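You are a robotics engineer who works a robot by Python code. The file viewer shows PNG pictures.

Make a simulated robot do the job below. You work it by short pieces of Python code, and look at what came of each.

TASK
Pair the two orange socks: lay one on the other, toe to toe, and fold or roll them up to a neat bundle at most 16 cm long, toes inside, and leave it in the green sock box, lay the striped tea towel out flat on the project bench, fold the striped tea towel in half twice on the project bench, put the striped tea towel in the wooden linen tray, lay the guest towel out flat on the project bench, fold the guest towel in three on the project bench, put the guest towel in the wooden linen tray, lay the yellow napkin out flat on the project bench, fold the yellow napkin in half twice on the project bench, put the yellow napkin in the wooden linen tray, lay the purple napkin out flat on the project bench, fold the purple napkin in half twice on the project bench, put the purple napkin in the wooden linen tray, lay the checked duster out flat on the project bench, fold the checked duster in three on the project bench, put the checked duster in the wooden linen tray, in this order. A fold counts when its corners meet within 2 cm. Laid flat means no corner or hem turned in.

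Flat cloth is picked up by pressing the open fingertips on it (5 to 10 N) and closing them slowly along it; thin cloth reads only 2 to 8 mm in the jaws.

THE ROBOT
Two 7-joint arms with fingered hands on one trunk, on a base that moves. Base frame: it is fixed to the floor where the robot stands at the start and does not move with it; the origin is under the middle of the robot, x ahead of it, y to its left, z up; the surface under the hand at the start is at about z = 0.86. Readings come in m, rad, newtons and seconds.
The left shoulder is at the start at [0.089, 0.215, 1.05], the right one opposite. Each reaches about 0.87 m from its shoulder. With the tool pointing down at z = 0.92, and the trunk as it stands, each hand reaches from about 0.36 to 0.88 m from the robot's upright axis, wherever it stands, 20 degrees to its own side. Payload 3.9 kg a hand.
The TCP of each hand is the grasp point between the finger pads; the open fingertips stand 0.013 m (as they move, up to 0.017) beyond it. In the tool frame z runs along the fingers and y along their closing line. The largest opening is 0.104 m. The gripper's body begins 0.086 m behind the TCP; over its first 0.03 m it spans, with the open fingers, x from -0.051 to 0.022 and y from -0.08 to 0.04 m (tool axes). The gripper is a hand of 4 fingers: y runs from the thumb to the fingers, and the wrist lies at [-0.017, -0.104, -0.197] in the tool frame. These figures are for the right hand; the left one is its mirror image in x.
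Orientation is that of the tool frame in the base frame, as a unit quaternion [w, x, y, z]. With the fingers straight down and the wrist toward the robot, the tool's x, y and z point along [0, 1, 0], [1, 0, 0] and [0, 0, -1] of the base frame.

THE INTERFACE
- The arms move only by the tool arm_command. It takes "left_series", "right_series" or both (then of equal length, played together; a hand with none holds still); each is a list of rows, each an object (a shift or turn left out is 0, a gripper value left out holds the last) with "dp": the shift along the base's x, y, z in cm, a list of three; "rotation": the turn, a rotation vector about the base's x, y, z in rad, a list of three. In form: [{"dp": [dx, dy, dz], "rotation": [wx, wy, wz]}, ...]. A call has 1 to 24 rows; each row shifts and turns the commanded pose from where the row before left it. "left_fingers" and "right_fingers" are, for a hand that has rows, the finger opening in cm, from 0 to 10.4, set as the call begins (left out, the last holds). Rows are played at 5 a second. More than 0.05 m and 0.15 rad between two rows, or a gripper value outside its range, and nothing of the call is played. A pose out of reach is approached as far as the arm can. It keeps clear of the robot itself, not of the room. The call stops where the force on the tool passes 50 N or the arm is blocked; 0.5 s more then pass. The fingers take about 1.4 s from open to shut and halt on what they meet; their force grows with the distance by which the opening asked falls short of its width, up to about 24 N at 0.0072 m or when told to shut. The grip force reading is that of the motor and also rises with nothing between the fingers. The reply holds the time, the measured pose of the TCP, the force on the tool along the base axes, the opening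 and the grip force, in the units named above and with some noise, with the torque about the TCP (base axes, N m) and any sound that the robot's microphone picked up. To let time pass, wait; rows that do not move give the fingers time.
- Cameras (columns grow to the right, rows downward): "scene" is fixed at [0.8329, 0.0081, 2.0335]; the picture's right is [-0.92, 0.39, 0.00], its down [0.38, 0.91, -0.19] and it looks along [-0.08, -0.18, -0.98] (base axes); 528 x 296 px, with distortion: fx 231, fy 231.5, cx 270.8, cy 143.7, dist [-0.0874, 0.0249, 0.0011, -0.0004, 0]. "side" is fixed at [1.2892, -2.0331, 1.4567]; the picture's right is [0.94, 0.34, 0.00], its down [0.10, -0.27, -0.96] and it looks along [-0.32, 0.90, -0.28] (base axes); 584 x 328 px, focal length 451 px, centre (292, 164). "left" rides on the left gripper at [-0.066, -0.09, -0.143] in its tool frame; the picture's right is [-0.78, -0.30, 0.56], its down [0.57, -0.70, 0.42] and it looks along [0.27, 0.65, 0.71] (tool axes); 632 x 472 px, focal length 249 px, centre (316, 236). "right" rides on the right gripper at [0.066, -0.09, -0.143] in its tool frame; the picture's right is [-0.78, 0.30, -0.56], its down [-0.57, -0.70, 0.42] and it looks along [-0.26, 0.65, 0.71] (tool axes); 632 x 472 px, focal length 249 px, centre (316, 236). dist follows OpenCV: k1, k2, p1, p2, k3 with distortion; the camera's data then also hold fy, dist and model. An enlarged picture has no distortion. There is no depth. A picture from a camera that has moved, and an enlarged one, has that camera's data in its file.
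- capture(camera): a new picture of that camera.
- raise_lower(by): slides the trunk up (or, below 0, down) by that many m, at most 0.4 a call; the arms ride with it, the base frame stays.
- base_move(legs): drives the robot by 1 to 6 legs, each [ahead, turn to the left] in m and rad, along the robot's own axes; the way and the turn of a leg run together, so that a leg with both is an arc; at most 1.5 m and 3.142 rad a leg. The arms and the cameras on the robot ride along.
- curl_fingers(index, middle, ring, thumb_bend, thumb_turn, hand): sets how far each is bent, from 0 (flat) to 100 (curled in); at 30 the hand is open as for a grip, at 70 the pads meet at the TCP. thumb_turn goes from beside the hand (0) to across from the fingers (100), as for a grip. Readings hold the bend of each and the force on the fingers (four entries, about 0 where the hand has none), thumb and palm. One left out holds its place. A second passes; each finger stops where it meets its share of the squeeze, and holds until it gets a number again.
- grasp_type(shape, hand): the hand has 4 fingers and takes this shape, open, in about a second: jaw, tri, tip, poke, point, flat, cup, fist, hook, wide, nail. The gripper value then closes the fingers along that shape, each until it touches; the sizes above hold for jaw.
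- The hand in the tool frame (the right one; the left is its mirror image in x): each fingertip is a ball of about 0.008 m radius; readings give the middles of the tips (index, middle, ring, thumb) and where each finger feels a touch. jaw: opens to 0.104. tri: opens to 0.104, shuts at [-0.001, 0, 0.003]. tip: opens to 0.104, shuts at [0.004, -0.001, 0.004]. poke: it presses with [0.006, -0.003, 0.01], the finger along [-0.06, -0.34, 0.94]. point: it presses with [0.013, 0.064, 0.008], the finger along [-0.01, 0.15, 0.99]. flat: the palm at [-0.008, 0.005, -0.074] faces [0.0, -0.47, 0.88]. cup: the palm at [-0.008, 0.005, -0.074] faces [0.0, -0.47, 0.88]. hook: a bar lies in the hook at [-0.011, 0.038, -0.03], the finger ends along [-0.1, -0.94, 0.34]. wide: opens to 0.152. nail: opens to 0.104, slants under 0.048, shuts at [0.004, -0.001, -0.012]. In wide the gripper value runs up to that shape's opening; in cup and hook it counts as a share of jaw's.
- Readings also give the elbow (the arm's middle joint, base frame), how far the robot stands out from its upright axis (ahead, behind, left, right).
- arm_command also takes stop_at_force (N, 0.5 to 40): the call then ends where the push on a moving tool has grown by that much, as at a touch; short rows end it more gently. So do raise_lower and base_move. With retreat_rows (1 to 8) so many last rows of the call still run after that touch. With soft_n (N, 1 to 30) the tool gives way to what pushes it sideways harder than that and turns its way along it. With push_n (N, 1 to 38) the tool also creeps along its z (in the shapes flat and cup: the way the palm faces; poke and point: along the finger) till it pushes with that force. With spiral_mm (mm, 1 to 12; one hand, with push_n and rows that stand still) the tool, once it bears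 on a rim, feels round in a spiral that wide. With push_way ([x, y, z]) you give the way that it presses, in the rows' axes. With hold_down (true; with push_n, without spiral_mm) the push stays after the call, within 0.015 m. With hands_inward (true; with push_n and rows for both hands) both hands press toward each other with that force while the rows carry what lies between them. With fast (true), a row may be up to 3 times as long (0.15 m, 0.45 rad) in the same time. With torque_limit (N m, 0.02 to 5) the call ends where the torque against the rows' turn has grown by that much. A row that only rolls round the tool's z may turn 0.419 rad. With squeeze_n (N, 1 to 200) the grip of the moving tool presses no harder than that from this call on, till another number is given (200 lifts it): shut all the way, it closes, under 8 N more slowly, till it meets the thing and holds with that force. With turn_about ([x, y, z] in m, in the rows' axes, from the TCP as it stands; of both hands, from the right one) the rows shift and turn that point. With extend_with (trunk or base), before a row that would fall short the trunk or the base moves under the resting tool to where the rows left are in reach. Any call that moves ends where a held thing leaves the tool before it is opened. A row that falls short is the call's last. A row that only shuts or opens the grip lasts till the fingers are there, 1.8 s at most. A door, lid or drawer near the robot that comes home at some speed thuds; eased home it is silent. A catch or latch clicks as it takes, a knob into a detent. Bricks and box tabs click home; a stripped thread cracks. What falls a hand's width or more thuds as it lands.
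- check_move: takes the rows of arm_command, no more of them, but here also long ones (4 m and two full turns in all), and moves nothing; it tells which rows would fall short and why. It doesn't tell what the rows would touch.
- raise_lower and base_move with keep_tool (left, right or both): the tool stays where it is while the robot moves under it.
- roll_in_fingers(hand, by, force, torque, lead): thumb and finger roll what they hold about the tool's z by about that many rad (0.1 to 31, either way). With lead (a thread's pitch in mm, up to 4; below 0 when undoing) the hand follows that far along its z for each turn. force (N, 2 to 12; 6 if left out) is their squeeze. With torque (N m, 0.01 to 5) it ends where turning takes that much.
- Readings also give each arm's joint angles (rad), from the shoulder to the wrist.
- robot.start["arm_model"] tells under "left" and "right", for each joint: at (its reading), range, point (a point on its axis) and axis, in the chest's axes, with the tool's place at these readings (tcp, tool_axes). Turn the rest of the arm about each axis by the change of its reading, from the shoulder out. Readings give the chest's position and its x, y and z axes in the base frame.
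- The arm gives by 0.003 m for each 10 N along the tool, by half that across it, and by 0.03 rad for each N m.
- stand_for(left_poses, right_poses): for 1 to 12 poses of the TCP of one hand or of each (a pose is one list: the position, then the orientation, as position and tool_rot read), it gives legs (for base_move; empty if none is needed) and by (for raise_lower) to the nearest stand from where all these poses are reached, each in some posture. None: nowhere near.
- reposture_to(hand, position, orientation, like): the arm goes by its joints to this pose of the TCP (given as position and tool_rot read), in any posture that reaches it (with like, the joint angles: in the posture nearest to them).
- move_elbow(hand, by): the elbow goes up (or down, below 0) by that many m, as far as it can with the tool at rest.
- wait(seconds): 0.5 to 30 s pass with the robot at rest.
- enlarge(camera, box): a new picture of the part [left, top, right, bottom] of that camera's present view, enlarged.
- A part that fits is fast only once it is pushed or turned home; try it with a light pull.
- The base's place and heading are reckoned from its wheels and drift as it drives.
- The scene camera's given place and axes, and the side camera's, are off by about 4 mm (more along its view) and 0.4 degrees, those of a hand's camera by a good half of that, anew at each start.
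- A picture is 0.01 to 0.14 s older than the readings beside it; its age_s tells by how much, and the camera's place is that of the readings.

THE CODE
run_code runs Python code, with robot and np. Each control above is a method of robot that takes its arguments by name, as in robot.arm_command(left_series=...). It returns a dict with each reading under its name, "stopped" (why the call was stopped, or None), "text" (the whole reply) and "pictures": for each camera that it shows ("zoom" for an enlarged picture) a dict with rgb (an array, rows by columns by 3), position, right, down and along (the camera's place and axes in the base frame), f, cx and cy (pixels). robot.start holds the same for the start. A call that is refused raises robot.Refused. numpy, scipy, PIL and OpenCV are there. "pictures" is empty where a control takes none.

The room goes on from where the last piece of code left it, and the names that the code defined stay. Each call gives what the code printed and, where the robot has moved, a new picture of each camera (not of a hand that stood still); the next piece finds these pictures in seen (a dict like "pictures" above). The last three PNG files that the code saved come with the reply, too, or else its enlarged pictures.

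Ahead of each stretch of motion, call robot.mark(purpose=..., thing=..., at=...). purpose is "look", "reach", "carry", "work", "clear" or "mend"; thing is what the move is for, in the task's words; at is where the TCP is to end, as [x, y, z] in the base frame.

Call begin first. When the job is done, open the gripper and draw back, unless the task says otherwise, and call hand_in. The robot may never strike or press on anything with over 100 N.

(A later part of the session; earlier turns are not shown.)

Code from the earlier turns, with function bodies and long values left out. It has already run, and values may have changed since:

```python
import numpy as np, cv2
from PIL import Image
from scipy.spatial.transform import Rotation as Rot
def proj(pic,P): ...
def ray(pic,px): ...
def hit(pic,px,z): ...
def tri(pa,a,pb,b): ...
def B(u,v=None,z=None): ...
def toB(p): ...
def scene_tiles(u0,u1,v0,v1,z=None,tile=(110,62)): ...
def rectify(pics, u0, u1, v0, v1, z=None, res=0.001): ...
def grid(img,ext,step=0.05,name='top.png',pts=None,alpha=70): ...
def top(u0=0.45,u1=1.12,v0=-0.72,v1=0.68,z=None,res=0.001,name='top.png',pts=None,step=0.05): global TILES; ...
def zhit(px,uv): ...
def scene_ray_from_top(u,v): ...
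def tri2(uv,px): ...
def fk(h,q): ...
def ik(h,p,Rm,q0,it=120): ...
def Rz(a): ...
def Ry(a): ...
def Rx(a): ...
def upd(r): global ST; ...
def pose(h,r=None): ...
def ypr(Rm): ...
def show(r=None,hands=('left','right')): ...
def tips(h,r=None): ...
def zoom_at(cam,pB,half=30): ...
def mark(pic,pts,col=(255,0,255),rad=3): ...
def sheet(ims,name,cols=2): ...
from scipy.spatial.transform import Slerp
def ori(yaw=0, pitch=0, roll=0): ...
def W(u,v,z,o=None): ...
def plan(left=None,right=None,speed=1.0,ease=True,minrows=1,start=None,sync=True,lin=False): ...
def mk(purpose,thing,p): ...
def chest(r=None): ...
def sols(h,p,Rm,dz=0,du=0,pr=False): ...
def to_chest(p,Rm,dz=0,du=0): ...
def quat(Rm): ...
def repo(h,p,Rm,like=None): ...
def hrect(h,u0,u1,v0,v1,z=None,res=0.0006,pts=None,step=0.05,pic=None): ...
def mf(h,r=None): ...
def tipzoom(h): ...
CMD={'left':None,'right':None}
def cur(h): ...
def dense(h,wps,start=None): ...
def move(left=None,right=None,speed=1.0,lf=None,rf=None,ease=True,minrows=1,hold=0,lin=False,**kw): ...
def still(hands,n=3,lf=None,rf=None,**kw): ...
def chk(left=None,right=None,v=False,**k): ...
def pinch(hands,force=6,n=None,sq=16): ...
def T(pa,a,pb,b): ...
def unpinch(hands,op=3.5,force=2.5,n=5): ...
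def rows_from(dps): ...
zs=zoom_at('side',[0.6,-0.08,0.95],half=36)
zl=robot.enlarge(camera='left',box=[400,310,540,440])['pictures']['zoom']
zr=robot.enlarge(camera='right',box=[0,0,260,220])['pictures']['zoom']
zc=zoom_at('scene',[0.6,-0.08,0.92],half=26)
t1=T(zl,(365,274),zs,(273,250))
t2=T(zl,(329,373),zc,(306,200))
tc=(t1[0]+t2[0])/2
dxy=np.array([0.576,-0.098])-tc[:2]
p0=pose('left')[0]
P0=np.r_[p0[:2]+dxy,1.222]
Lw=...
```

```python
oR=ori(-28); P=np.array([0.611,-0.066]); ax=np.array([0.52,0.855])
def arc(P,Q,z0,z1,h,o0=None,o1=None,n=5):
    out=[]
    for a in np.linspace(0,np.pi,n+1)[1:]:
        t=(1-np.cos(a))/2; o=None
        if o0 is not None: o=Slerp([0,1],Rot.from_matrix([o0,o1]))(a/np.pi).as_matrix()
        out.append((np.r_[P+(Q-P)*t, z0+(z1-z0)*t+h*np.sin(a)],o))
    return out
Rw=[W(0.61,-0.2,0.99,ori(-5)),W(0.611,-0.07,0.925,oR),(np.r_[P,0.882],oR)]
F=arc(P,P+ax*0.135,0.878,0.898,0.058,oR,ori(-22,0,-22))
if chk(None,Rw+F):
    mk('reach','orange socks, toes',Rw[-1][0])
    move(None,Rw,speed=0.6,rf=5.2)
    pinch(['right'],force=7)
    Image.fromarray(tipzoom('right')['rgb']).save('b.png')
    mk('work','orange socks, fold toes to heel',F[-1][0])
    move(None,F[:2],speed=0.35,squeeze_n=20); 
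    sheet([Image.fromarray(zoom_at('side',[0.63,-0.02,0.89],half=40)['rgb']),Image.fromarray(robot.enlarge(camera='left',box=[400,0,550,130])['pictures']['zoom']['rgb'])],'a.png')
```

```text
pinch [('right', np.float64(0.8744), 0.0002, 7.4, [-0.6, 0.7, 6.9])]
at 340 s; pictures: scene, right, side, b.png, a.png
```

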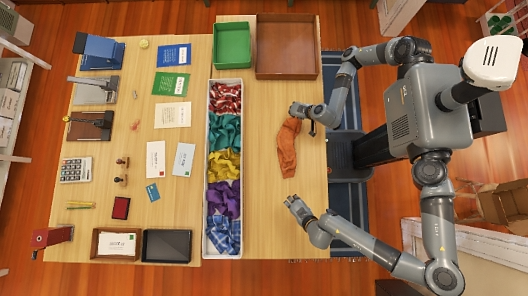

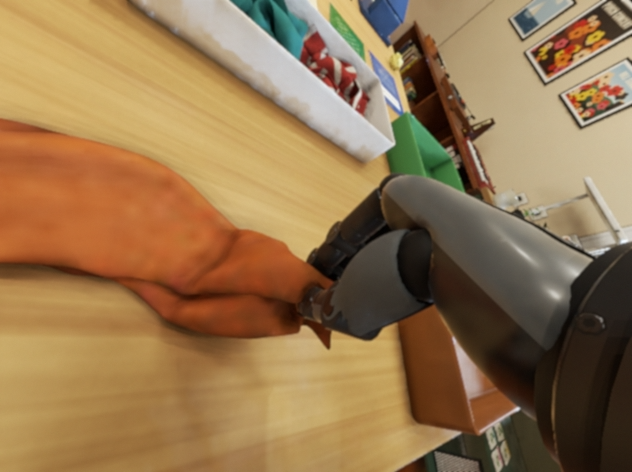

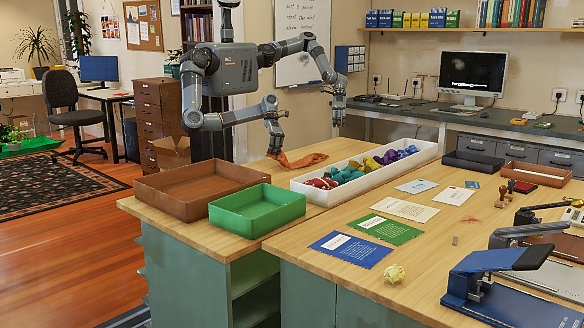

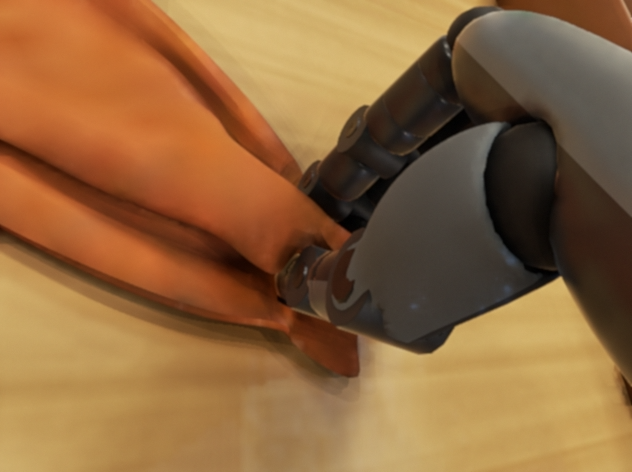

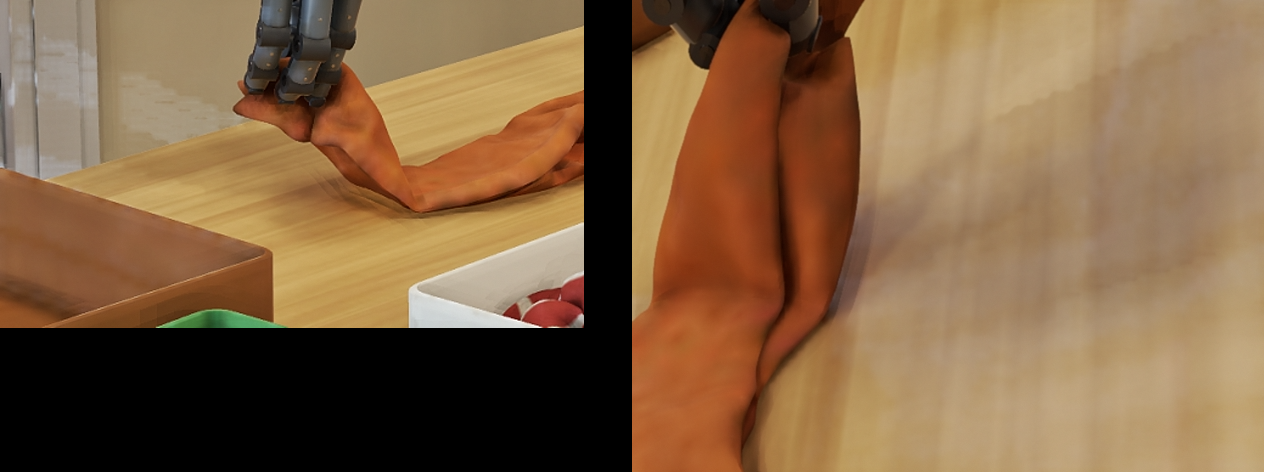

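```python
F2=[(np.r_[P+ax*0.09,0.945],ori(-25,0,-15)),(np.r_[P+ax*0.125,0.93],ori(-23,0,-25)),(np.r_[P+ax*0.14,0.905],ori(-22,0,-30))]
if chk(None,F2):
    move(None,F2,speed=0.3,hold=1); show(hands=['right'])
    sheet([Image.fromarray(zoom_at('side',[0.66,0.06,0.89],half=45)['rgb']),Image.fromarray(robot.enlarge(camera='left',box=[340,0,580,230])['pictures']['zoom']['rgb'])],'a.png')
```

```text
t 342.7 stopped None
 right p [0.6846 0.0561 0.9029] ypr [-21.9   0.  -30.1] F [ 1.   0.6 -0.3] open 0.0002 gf 19.7 ff [0.0, 0.0, 0.0, 0.0, 0.0, 0.1] elb [ 0.45 -0.13  1.09]
at 343 s; pictures: scene, right, side, a.png
```

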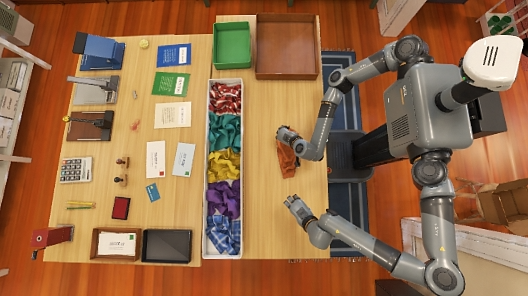

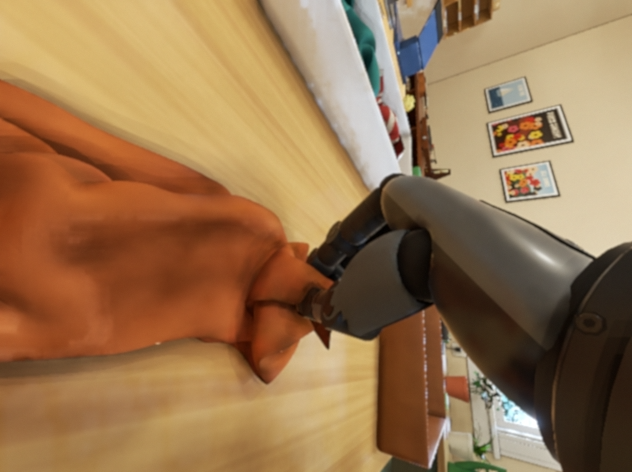

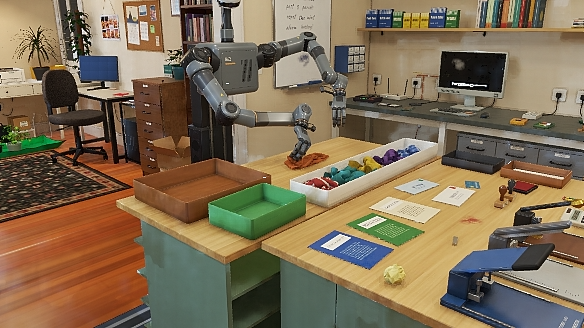

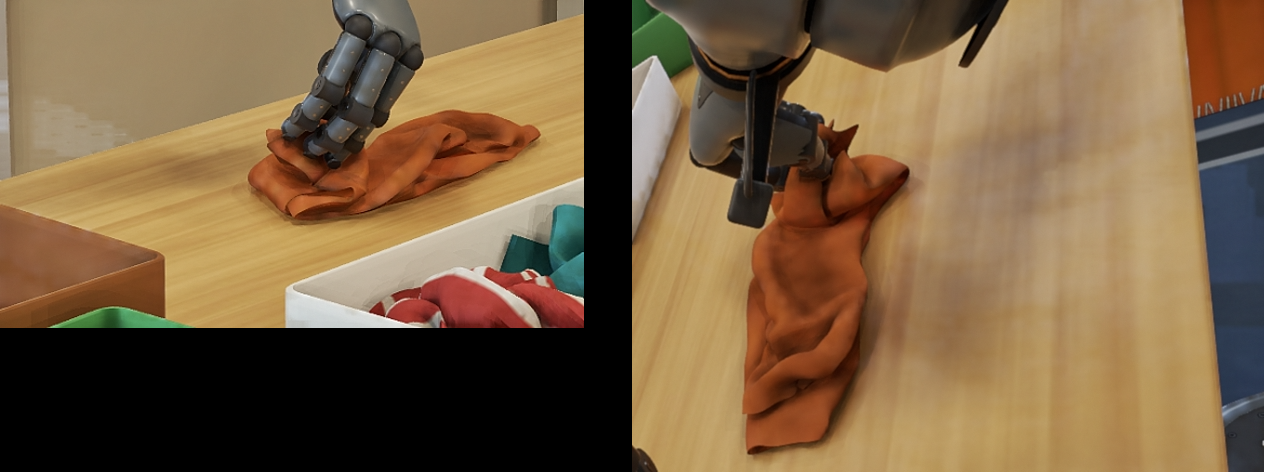

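```python
F3=[W(0.688,0.08,0.908,ori(-18,0,-34)),W(0.686,0.103,0.899,ori(-14,0,-38))]
C3=[W(0.686,0.125,0.915),W(0.68,0.11,0.98,ori(-10,0,-15)),W(0.66,-0.12,1.02,ori(15))]
if chk(None,F3+C3):
    mk('work','orange socks, fold toes onto the leg',F3[-1][0])
    move(None,F3,speed=0.25,hold=1)
    still(['right'],4,rf=6.0)
    mk('clear','orange socks',C3[-1][0])
    move(None,C3,speed=0.7,hold=1); show(hands=['right'])
    img,ext=top(0.55,0.8,-0.08,0.33,res=0.0004,name='top.png')
    sheet([Image.fromarray(zoom_at('side',[0.67,0.12,0.88],half=40)['rgb']),Image.fromarray(robot.enlarge(camera='left',box=[330,40,530,240])['pictures']['zoom']['rgb'])],'a.png')
```

```text
t 349.7 stopped None
 right p [ 0.6597 -0.1192  1.0197] ypr [15.2 -0.5  0. ] F [ 0.1  0.4 -0.8] open 0.0599 gf 0.1 ff [0.0, 0.0, 0.0, 0.0, 0.0, 0.0] elb [ 0.32 -0.41  1.21]
at 350 s; pictures: scene, right, side, top.png, a.png
```

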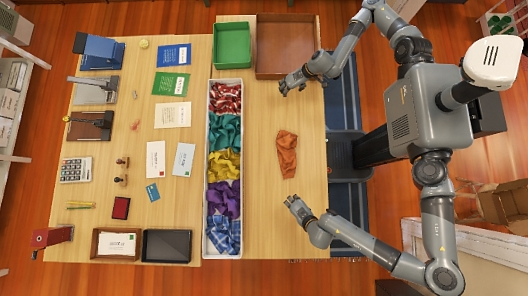

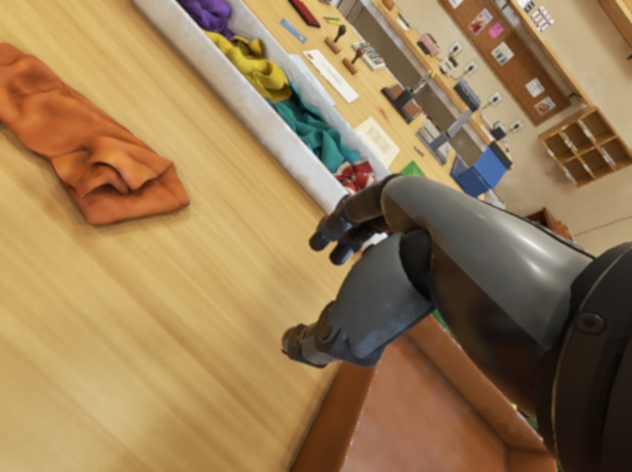

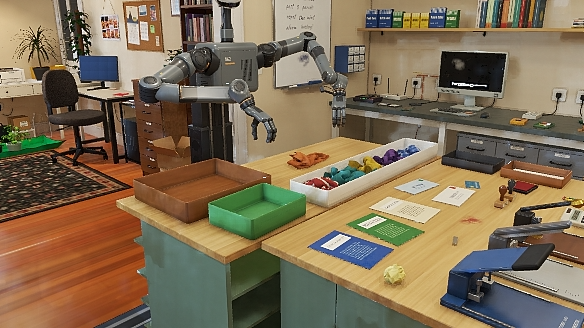

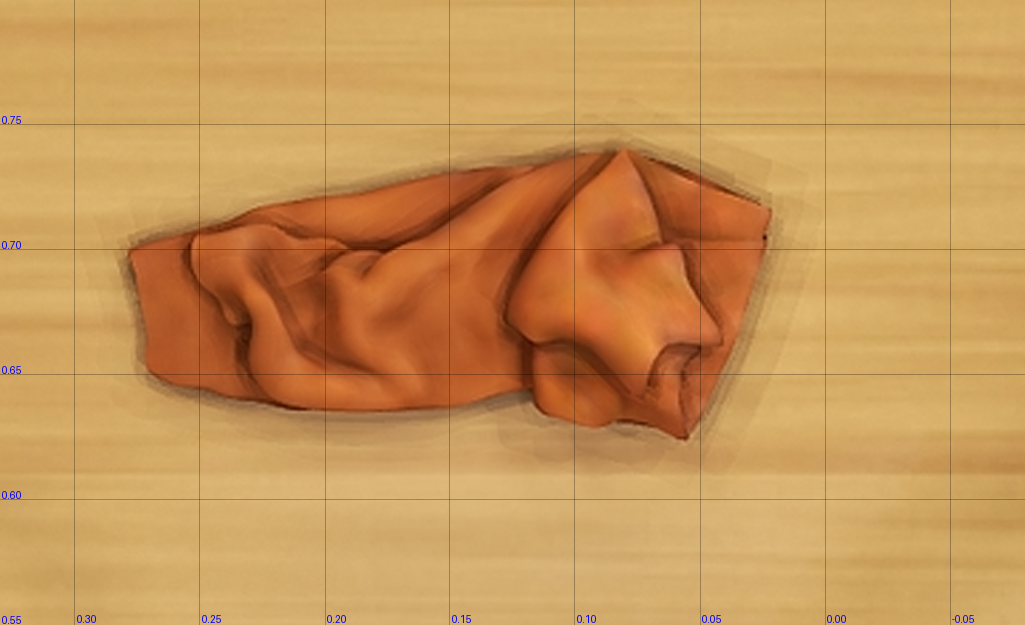

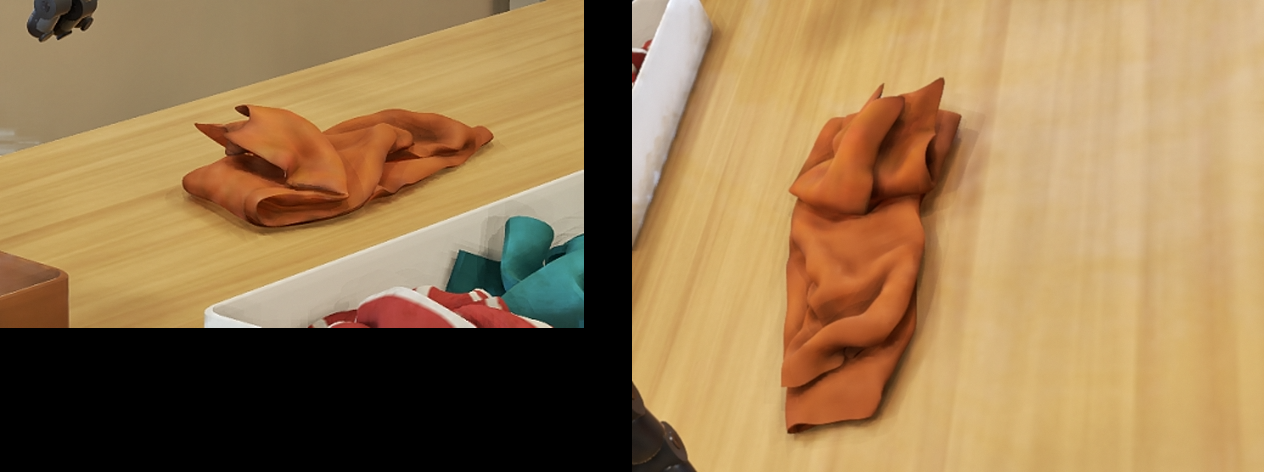

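```python
oR=ori(70); P=np.array([0.666,0.050])
Rw=[W(0.655,-0.01,0.975,ori(55)),W(0.664,0.046,0.93,oR),(np.r_[P,0.884],oR)]
F=[W(0.668,0.056,0.905,ori(72,-3)),W(0.672,0.085,0.94,ori(78,-10)),W(0.676,0.13,0.948,ori(86,-18)),W(0.675,0.175,0.932,ori(92,-24)),W(0.672,0.195,0.905,ori(95,-28))]
if chk(None,Rw+F):
    mk('reach','orange socks, folded end',Rw[-1][0])
    move(None,Rw,speed=0.55,rf=3.0)
    pinch(['right'],force=7)
    Image.fromarray(tipzoom('right')['rgb']).save('b.png')
    mk('work','orange socks, roll over',F[-1][0])
    move(None,F[:3],speed=0.3,squeeze_n=20); show(hands=['right'])
    sheet([Image.fromarray(zoom_at('side',[0.67,0.14,0.9],half=40)['rgb']),Image.fromarray(robot.enlarge(camera='left',box=[330,0,570,240])['pictures']['zoom']['rgb'])],'a.png')
```

```text
pinch [('right', np.float64(0.8815), 0.0001, 6.8, [0.2, 1.4, 6.2])]
t 360.3 stopped None
 right p [0.6762 0.1285 0.9465] ypr [85.9 18.5 -0.3] F [ 0.5 -0.6 -0.9] open 0.0001 gf 20.2 ff [0.0, 0.0, 0.0, 0.0, 0.0, 0.0] elb [ 0.51 -0.22  1.19]
at 361 s; pictures: scene, right, side, b.png, a.png
```

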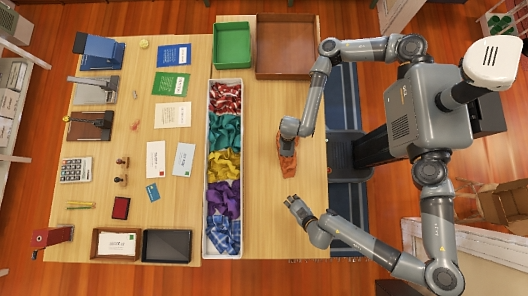

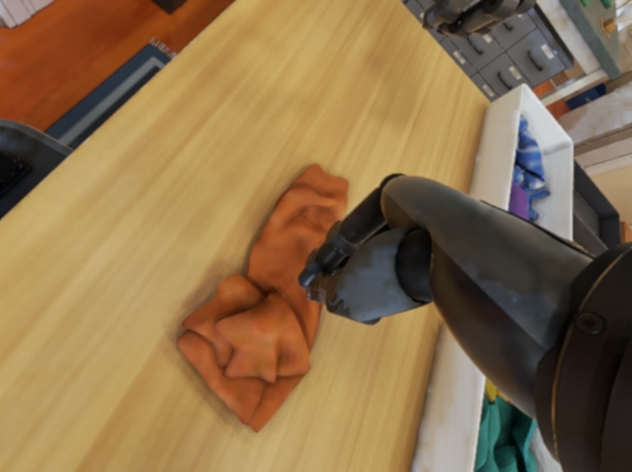

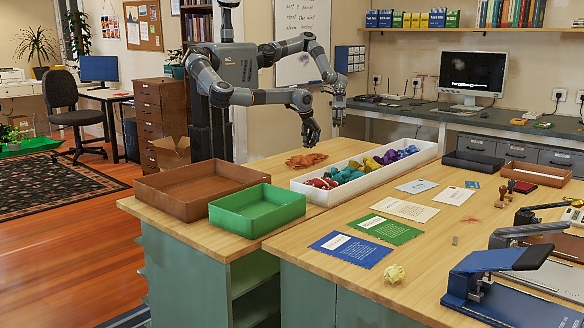

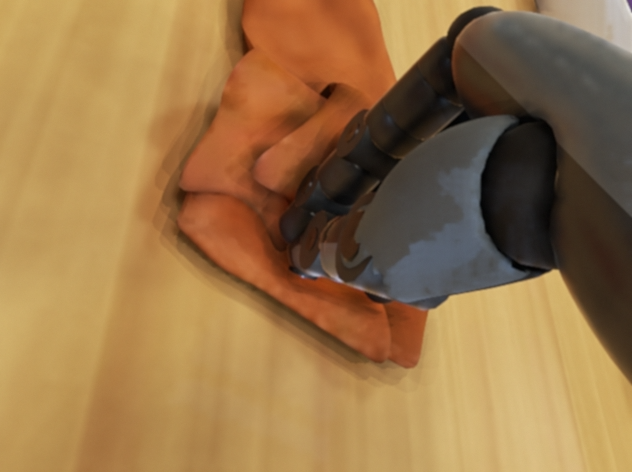

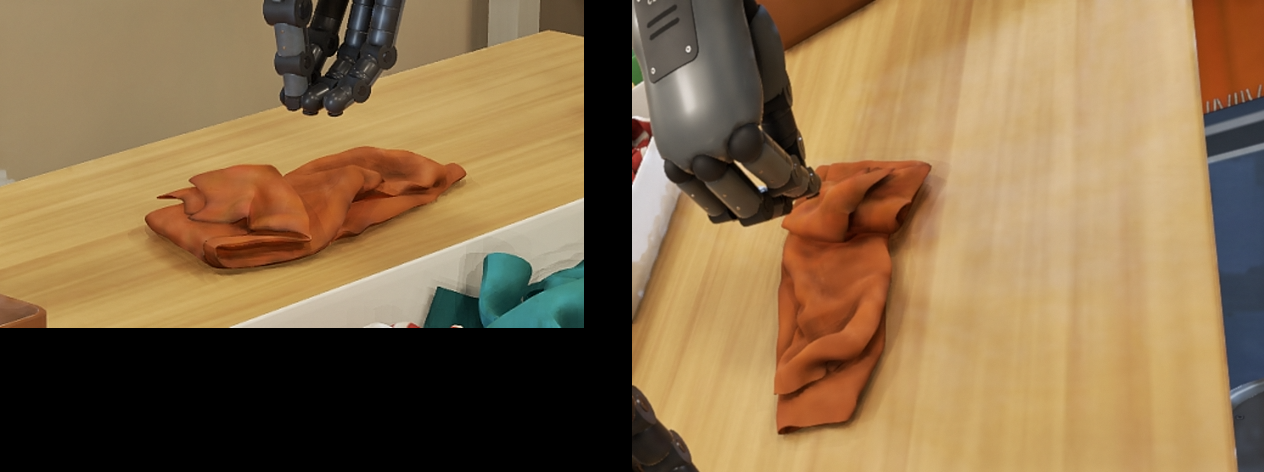

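```python
mk('reach','orange socks, cuffs',[0.675,0.27,0.96])
move([W(0.665,0.31,0.975,ori(-82,2))],[W(0.67,0.0,1.0,ori(60)),W(0.66,-0.16,1.02,ori(25))],speed=0.7,lf=2.8,hold=1); show()
sheet([hrect('left',0.58,0.78,-0.02,0.32,z=0.865,res=0.0005),hrect('right',0.58,0.78,-0.02,0.32,z=0.868,res=0.0005)],'a.png')
img,ext=top(0.55,0.8,-0.08,0.33,res=0.0005,name='top.png')
```

```text
t 364.2 stopped None
 left  p [0.6641 0.3105 0.9758] ypr [-81.6  -1.8  -0.4] F [ 0.4 -0.1 -0.2] open 0.0287 gf 0.0 ff [0.0, 0.0, 0.0, 0.1, 0.0, 0.0] elb [0.38 0.56 1.32]
 right p [ 0.6598 -0.1618  1.0183] ypr [25.2 -0.4  0.4] F [ 0.4 -0.5 -0.1] open 0.0001 gf 19.4 ff [0.0, 0.0, 0.0, 0.0, 0.1, 0.0] elb [ 0.3  -0.44  1.28]
at 365 s; pictures: scene, right, left, side, a.png, top.png
```

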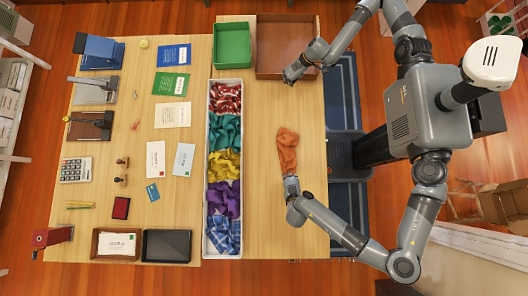

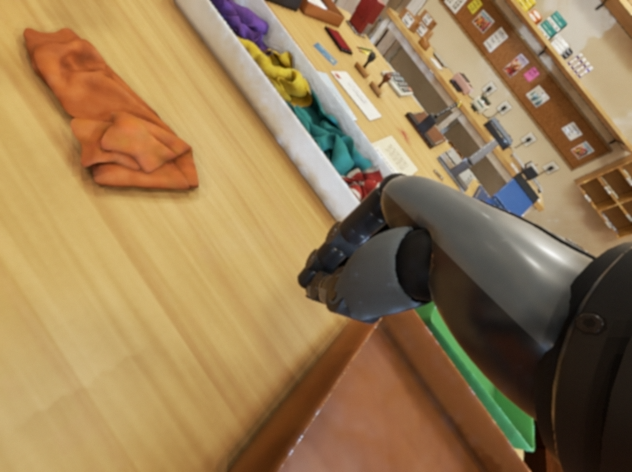

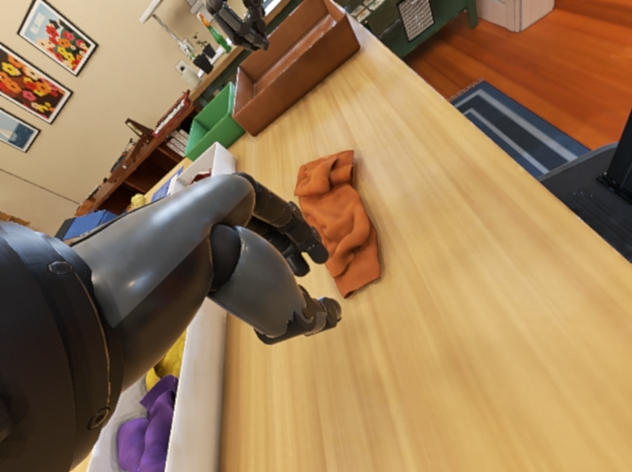

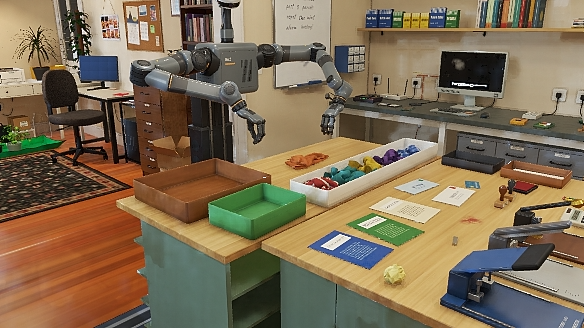

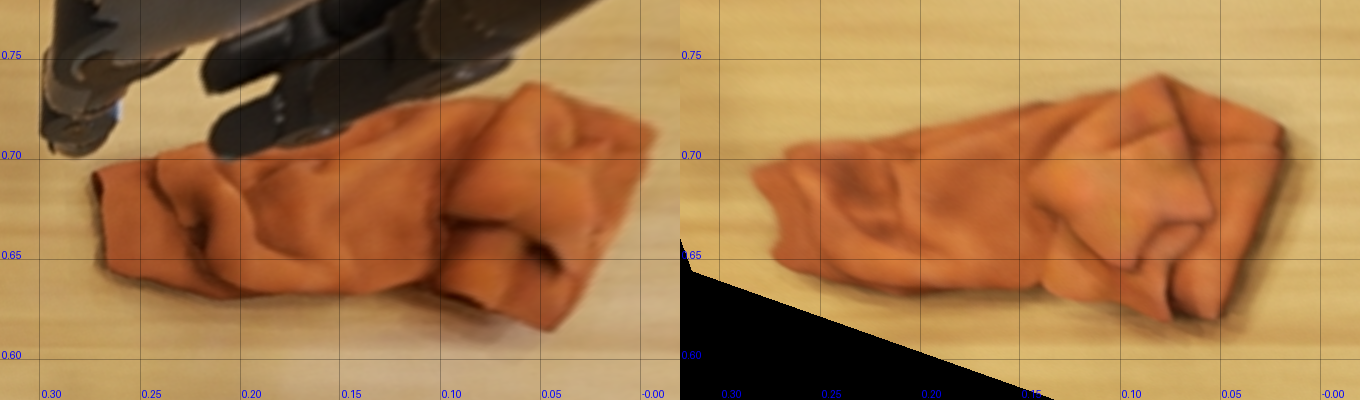

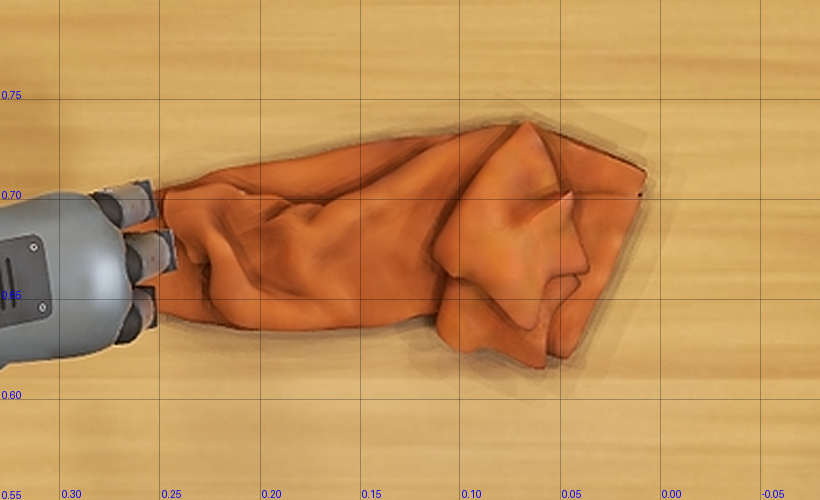

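```python
oL=ori(-86,3)
Lw=[W(0.667,0.25,0.915,oL),W(0.667,0.244,0.88,oL)]
F=[W(0.667,0.235,0.915),W(0.667,0.195,0.97,ori(-88,8)),W(0.665,0.125,0.992,ori(-90,12)),W(0.66,0.055,0.965,ori(-92,12)),W(0.657,0.022,0.922,ori(-92,8))]
if chk(Lw+F,None):
    mk('reach','orange socks, cuffs',Lw[-1][0])
    move(Lw,None,speed=0.5)
    pinch(['left'],force=7)
    Image.fromarray(tipzoom('left')['rgb']).save('b.png')
    mk('work','orange socks, fold cuffs over the toes',F[-1][0])
    move(F[:2],None,speed=0.35,squeeze_n=20); show(hands=['left'])
    sheet([Image.fromarray(zoom_at('side',[0.67,0.14,0.91],half=40)['rgb']),Image.fromarray(robot.enlarge(camera='right',box=[0,0,260,220])['pictures']['zoom']['rgb'])],'a.png')
```

```text
pinch [('left', np.float64(0.8783), 0.0, 7.3, [-0.4, -1.4, 7.5])]
t 375.3 stopped None
 left  p [0.6637 0.1974 0.9689] ypr [-87.9  -8.   -0.3] F [ 0.  -0.6  0.1] open 0.0 gf 20.1 ff [0.0, 0.0, 0.0, 0.0, 0.0, 0.0] elb [0.43 0.53 1.29]
at 376 s; pictures: scene, left, side, b.png, a.png
```

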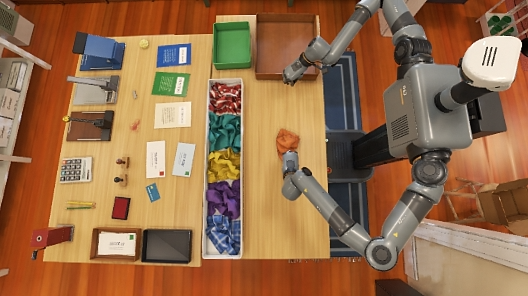

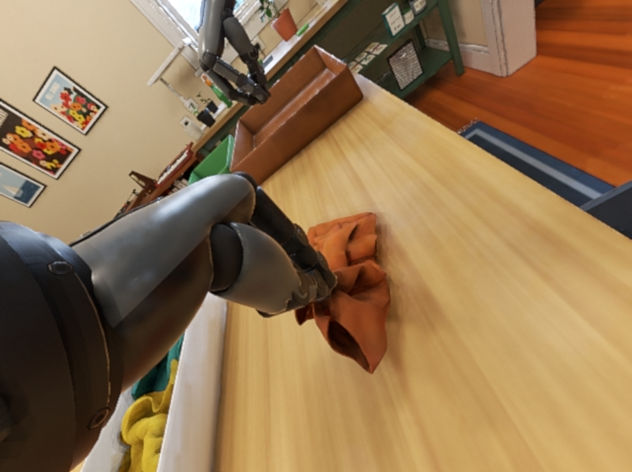

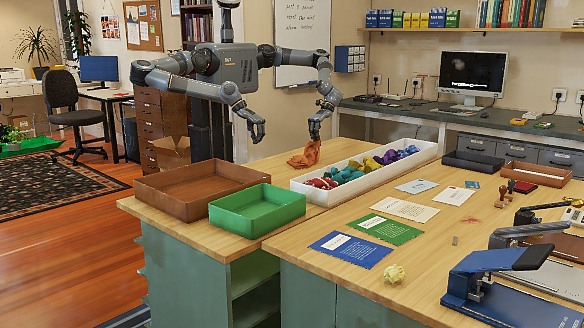

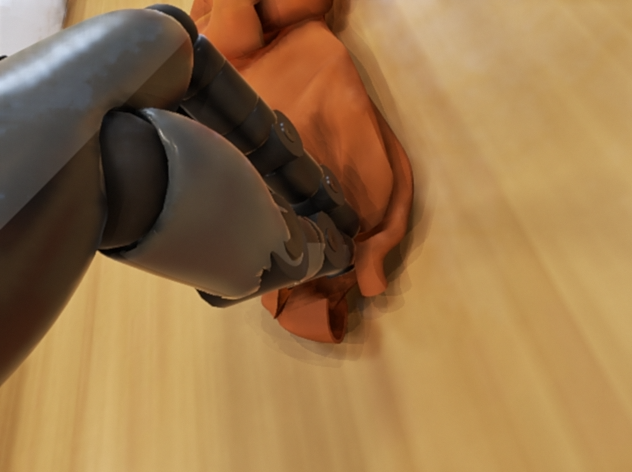

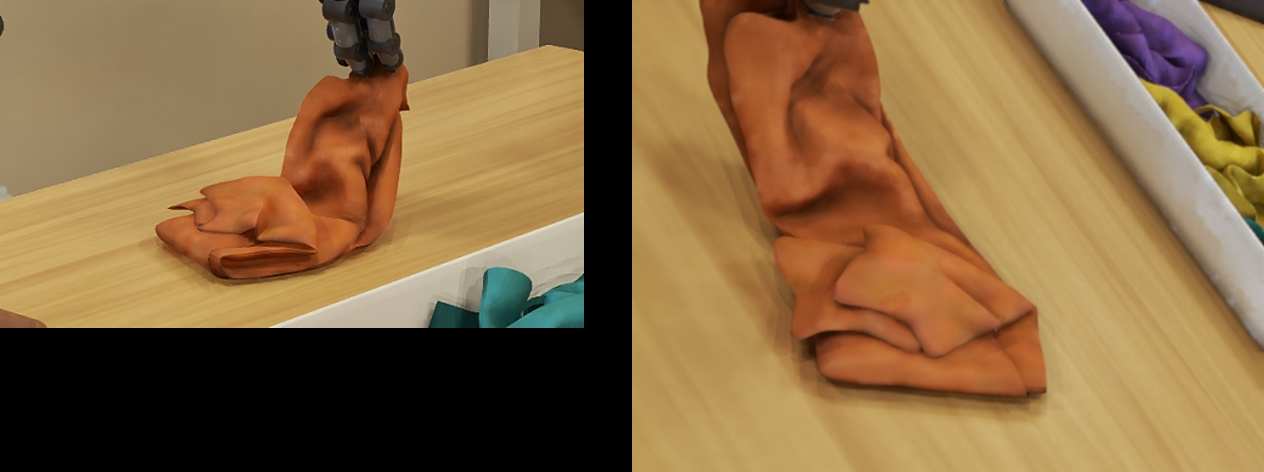

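```python
F=[W(0.664,0.125,0.986,ori(-90,12)),W(0.66,0.06,0.96,ori(-94,12)),W(0.655,0.022,0.925,ori(-98,8)),W(0.652,0.008,0.903,ori(-100,5))]
if chk(F,None):
    move(F,None,speed=0.3,hold=1); show(hands=['left'])
    sheet([Image.fromarray(zoom_at('side',[0.67,0.07,0.89],half=34)['rgb']),Image.fromarray(robot.enlarge(camera='right',box=[20,40,280,260])['pictures']['zoom']['rgb'])],'a.png')
```

```text
t 382.7 stopped None
 left  p [0.6556 0.0072 0.9007] ypr [-99.8  -4.9  -0.3] F [-0.2  0.8 -0.8] open 0.0 gf 19.9 ff [0.0, 0.1, 0.0, 0.0, 0.0, 0.0] elb [0.52 0.39 1.23]
at 383 s; pictures: scene, left, side, a.png
```

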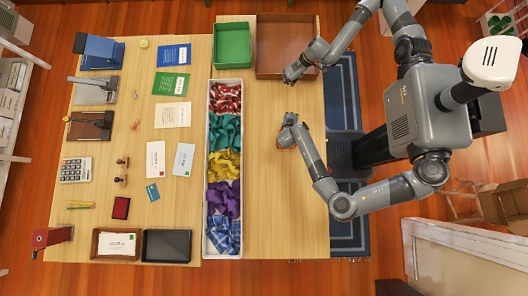

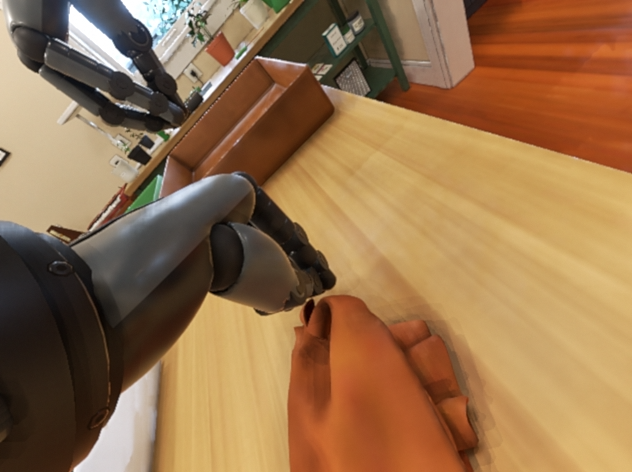

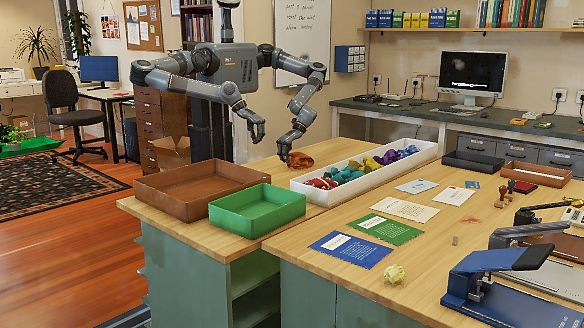

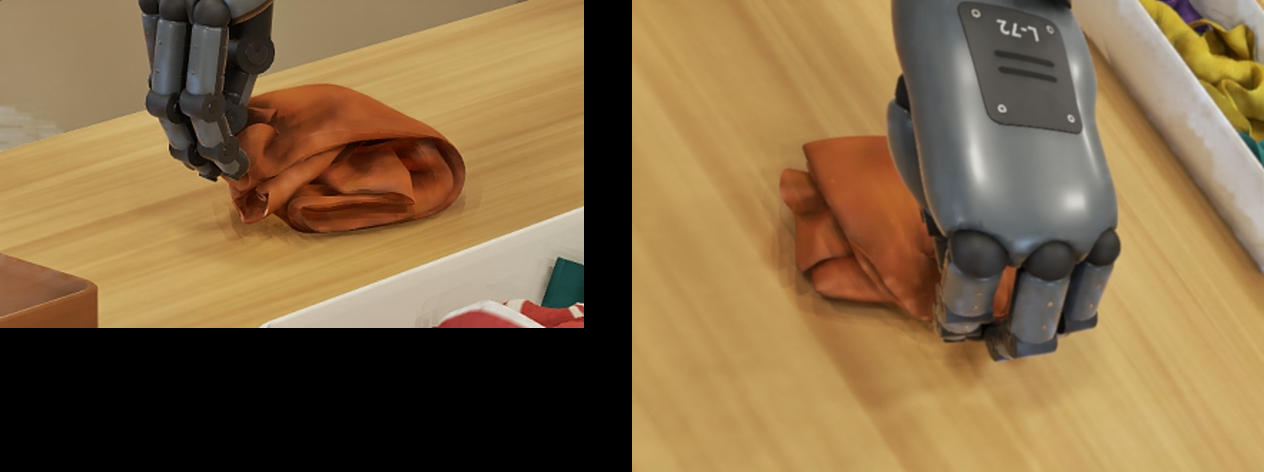

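```python
mk('clear','orange socks',[0.62,0.35,1.03])
move([W(0.655,-0.003,0.915),W(0.655,0.01,0.98,ori(-90)),W(0.63,0.2,1.02,ori(-65)),W(0.62,0.38,1.03,ori(-40))],None,speed=0.7,lf=2.5,hold=1); show(hands=['left'])
img,ext=top(0.56,0.8,-0.08,0.22,z=0.88,res=0.0004,name='top.png',step=0.02)
sheet([Image.fromarray(zoom_at('side',[0.67,0.07,0.88],half=26)['rgb']),Image.fromarray(robot.enlarge(camera='right',box=[20,40,280,260])['pictures']['zoom']['rgb'])],'a.png')
```

```text
t 386.9 stopped None
 left  p [0.6172 0.3796 1.0323] ypr [-40.3  -0.5   0.1] F [ 0.2 -1.  -0.2] open 0.0233 gf 0.2 ff [0.0, 0.0, 0.0, 0.1, 0.1, 0.0] elb [0.26 0.57 1.4 ]
at 388 s; pictures: scene, left, side, top.png, a.png
```

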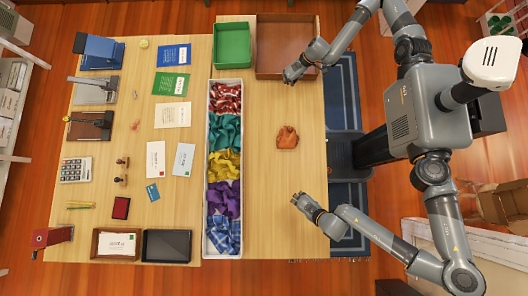

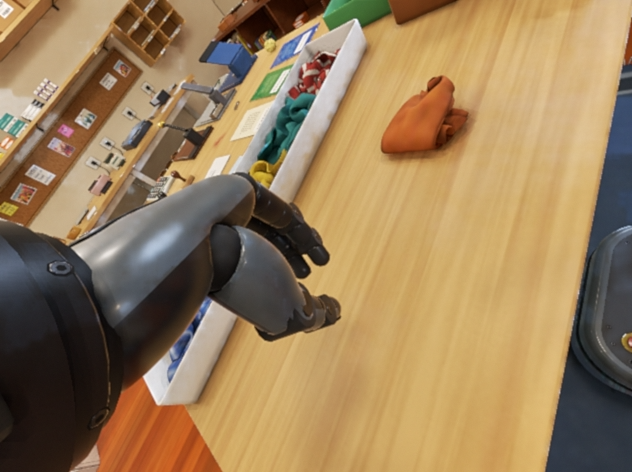

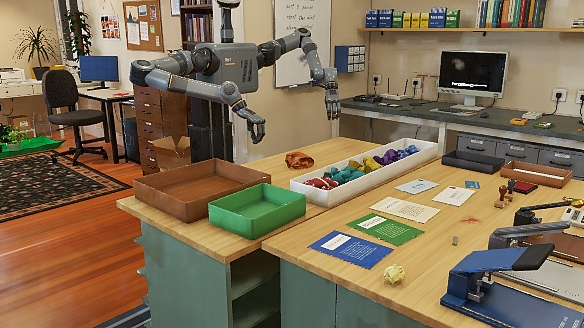

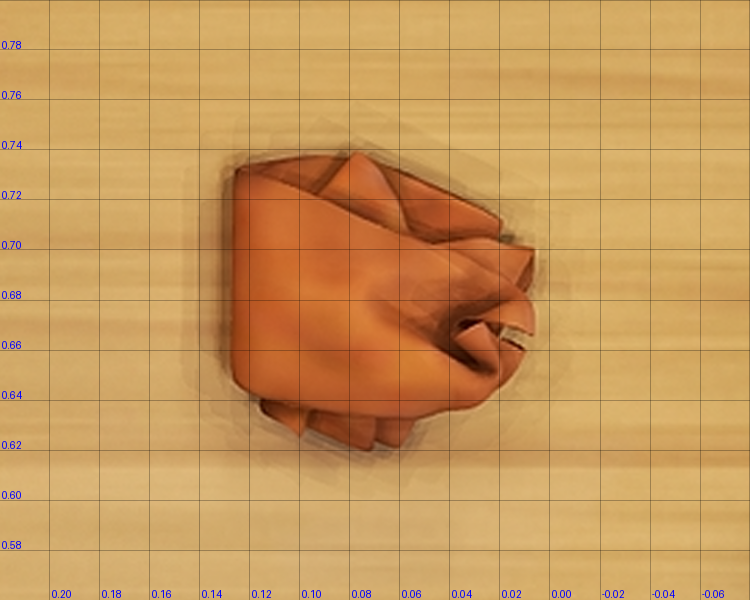

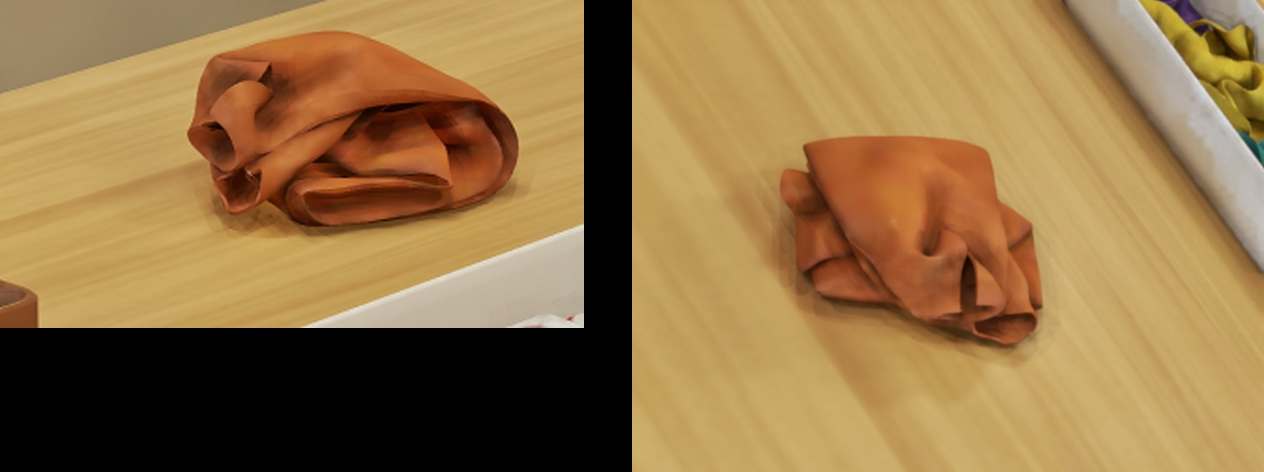

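```python
oR=ori(-8)
Rw=[W(0.67,0.0,0.99,ori(0)),W(0.677,0.062,0.935,oR),W(0.677,0.064,0.878,oR)]
if chk(None,Rw):
    mk('reach','orange sock bundle',Rw[-1][0])
    move(None,Rw,speed=0.6,rf=10.4)
    still(['right'],3,push_n=2.5)
    still(['right'],8,rf=2.6,push_n=2.5,squeeze_n=6); show(hands=['right'])
    mk('carry','orange sock bundle, to the green sock box',[0.975,-0.42,0.905])
    move(None,[W(0.68,0.06,0.93),W(0.70,0.02,0.99)],speed=0.35,hold=1); show(hands=['right'])
    sheet([Image.fromarray(zoom_at('side',[0.7,0.02,0.95],half=34)['rgb']),Image.fromarray(robot.enlarge(camera='right',box=[120,160,460,440])['pictures']['zoom']['rgb'])],'a.png')
```

```text
t 397.6 stopped None
 right p [0.6778 0.0652 0.874 ] ypr [-8.2  0.1 -0.1] F [-0.   1.1  3. ] open 0.0239 gf 1.1 ff [0.0, 0.1, 0.0, 0.1, 0.0, 0.0] elb [ 0.42 -0.25  1.09]
t 399.9 stopped None
 right p [0.699  0.0201 0.9901] ypr [-8.2  0.2 -0. ] F [ 0.5  0.1 -1.1] open 0.0215 gf 0.4 ff [0.0, 0.0, 0.1, 0.0, 0.0, 0.0] elb [ 0.43 -0.28  1.12]
at 400 s; pictures: scene, right, side, a.png
```

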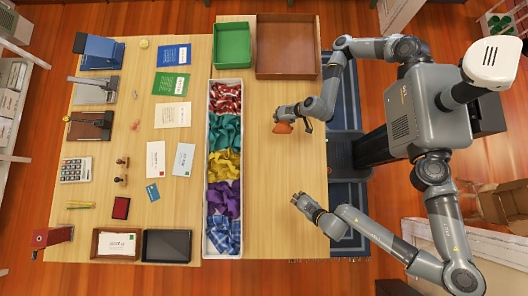

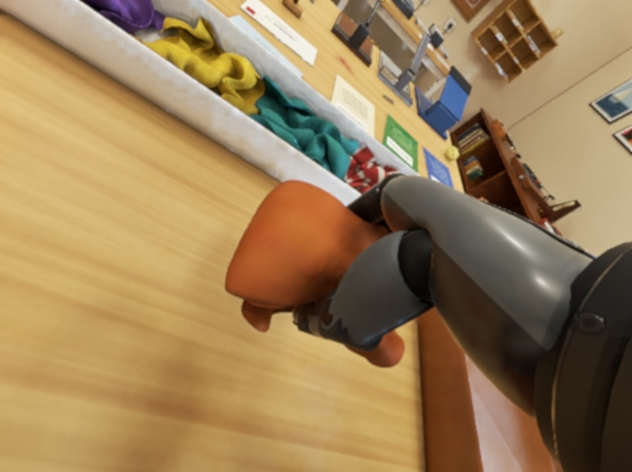

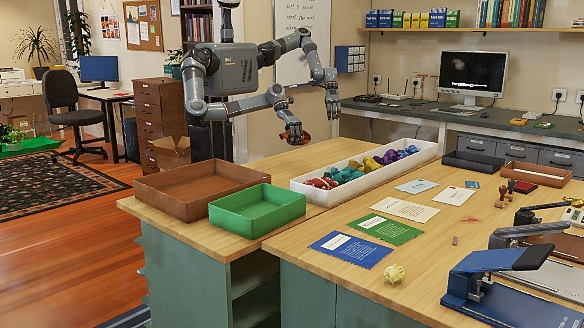

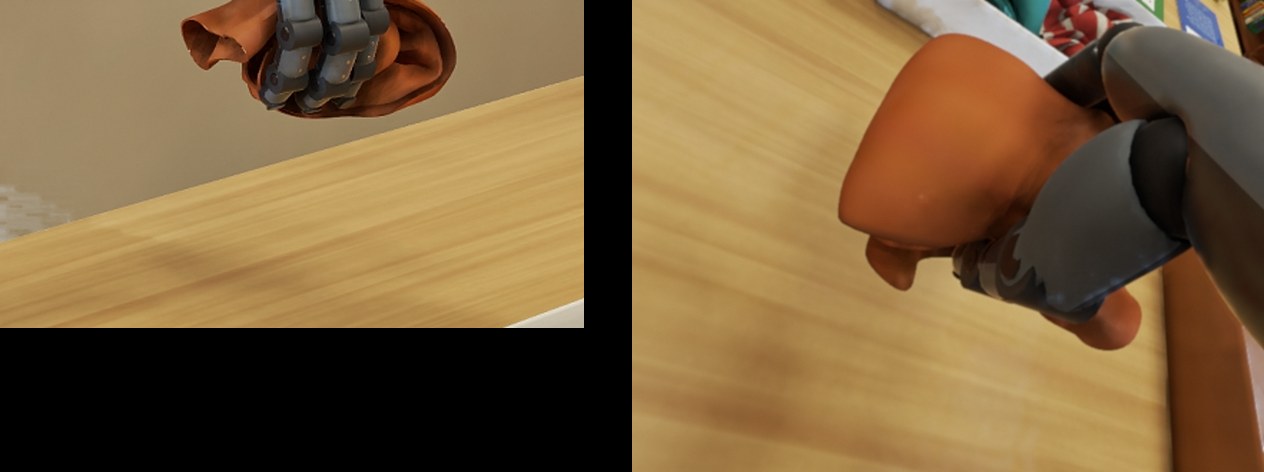

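```python
for dz in (-0.08,-0.13,-0.18):
    for yaw,pitch in ((-25,12),(-25,18),(-25,24),(-15,20)):
        s=sols('right',[0.975,-0.41,0.892],ori(yaw,pitch),dz=dz); print(dz,yaw,pitch,(round(max([x[0] for x in s]),2), np.round(max(s,key=lambda x:x[0])[1],2),np.round(max(s,key=lambda x:x[0])[2],2)) if s else None)
img,ext=top(0.8,1.15,-0.65,-0.05,z=0.936,res=0.0008,name='top.png')
```

```text
-0.08 -25 12 (np.float64(0.35), array([ 1.11,  0.66, -1.35,  0.39,  1.06, -0.45,  0.8 ]), array([ 0.52, -0.25,  1.15]))
-0.08 -25 18 (np.float64(0.59), array([ 1.  ,  0.79, -1.31,  0.62,  0.6 , -0.41,  1.24]), array([ 0.49, -0.29,  1.14]))
-0.08 -25 24 (np.float64(0.62), array([ 0.92,  0.81, -1.22,  0.66,  0.2 , -0.38,  1.54]), array([ 0.48, -0.3 ,  1.13]))
-0.08 -15 20 (np.float64(0.61), array([ 0.98,  0.83, -1.29,  0.64,  0.71, -0.24,  1.02]), array([ 0.48, -0.3 ,  1.14]))
-0.13 -25 12 (np.float64(0.67), array([ 1.11,  0.86, -1.29,  0.71,  0.92, -0.58,  0.93]), array([ 0.5 , -0.3 ,  1.13]))
-0.13 -25 18 (np.float64(0.8), array([ 1.03,  0.93, -1.28,  0.83,  0.63, -0.53,  1.21]), array([ 0.48, -0.32,  1.12]))
-0.13 -25 24 (np.float64(0.84), array([ 0.96,  0.95, -1.23,  0.87,  0.33, -0.49,  1.45]), array([ 0.47, -0.33,  1.11]))
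-0.13 -15 20 (np.float64(0.81), array([ 1.  ,  0.97, -1.25,  0.85,  0.73, -0.36,  1.  ]), array([ 0.47, -0.33,  1.12]))
-0.18 -25 12 (np.float64(0.8), array([ 1.15,  0.96, -1.26,  0.84,  0.94, -0.68,  0.91]), array([ 0.49, -0.32,  1.1 ]))
-0.18 -25 18 (np.float64(0.92), array([ 1.09,  1.01, -1.26,  0.95,  0.7 , -0.62,  1.14]), array([ 0.48, -0.34,  1.09]))
-0.18 -25 24 (np.float64(0.97), array([ 1.01,  1.04, -1.23,  1.01,  0.44, -0.57,  1.36]), array([ 0.46, -0.35,  1.08]))
-0.18 -15 20 (np.float64(0.94), array([ 1.05,  1.06, -1.22,  0.97,  0.8 , -0.45,  0.94]), array([ 0.46, -0.35,  1.09]))
at 400 s; pictures: top.png
```

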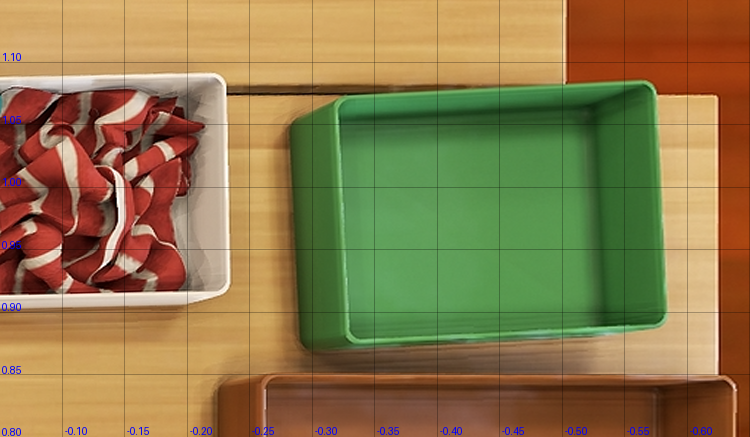

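```python
upd(robot.raise_lower(by=-0.10,keep_tool='both')); CMD['left']=CMD['right']=None
oB=ori(-12,12)
Rw=[W(0.80,-0.2,1.02,ori(-10,5)),W(0.965,-0.415,1.01,oB),W(0.978,-0.43,0.95,oB),W(0.978,-0.43,0.886,oB)]
if chk(None,Rw):
    mk('carry','orange sock bundle, to the green sock box',Rw[-1][0])
    move(None,Rw,speed=0.5,hold=1); show(hands=['right'])
    still(['right'],5,rf=6.5); show(hands=['right'])
    mk('clear','orange sock bundle',[0.85,-0.3,1.06])
    move(None,[W(0.975,-0.43,0.93),W(0.96,-0.42,1.0),W(0.84,-0.26,1.07,ori(0,15))],speed=0.55,hold=1); show(hands=['right'])
    img,ext=top(0.85,1.12,-0.6,-0.02,z=0.885,res=0.0005,name='top.png')
    sheet([Image.fromarray(zoom_at('side',[0.98,-0.43,0.9],half=50)['rgb']),Image.fromarray(robot.capture(camera='right')['pictures']['right']['rgb'])],'a.png')
```

```text
18 rows: right hand would fall short: row 17, 18 (row 17: the arm is stretched; short by 0.02 m and 0.0 rad; the last pose is in reach with the trunk moved by -0.05 m; with extend_with the robot looks for a place from which the rows are in reach)
at 403 s; pictures: scene, side
```

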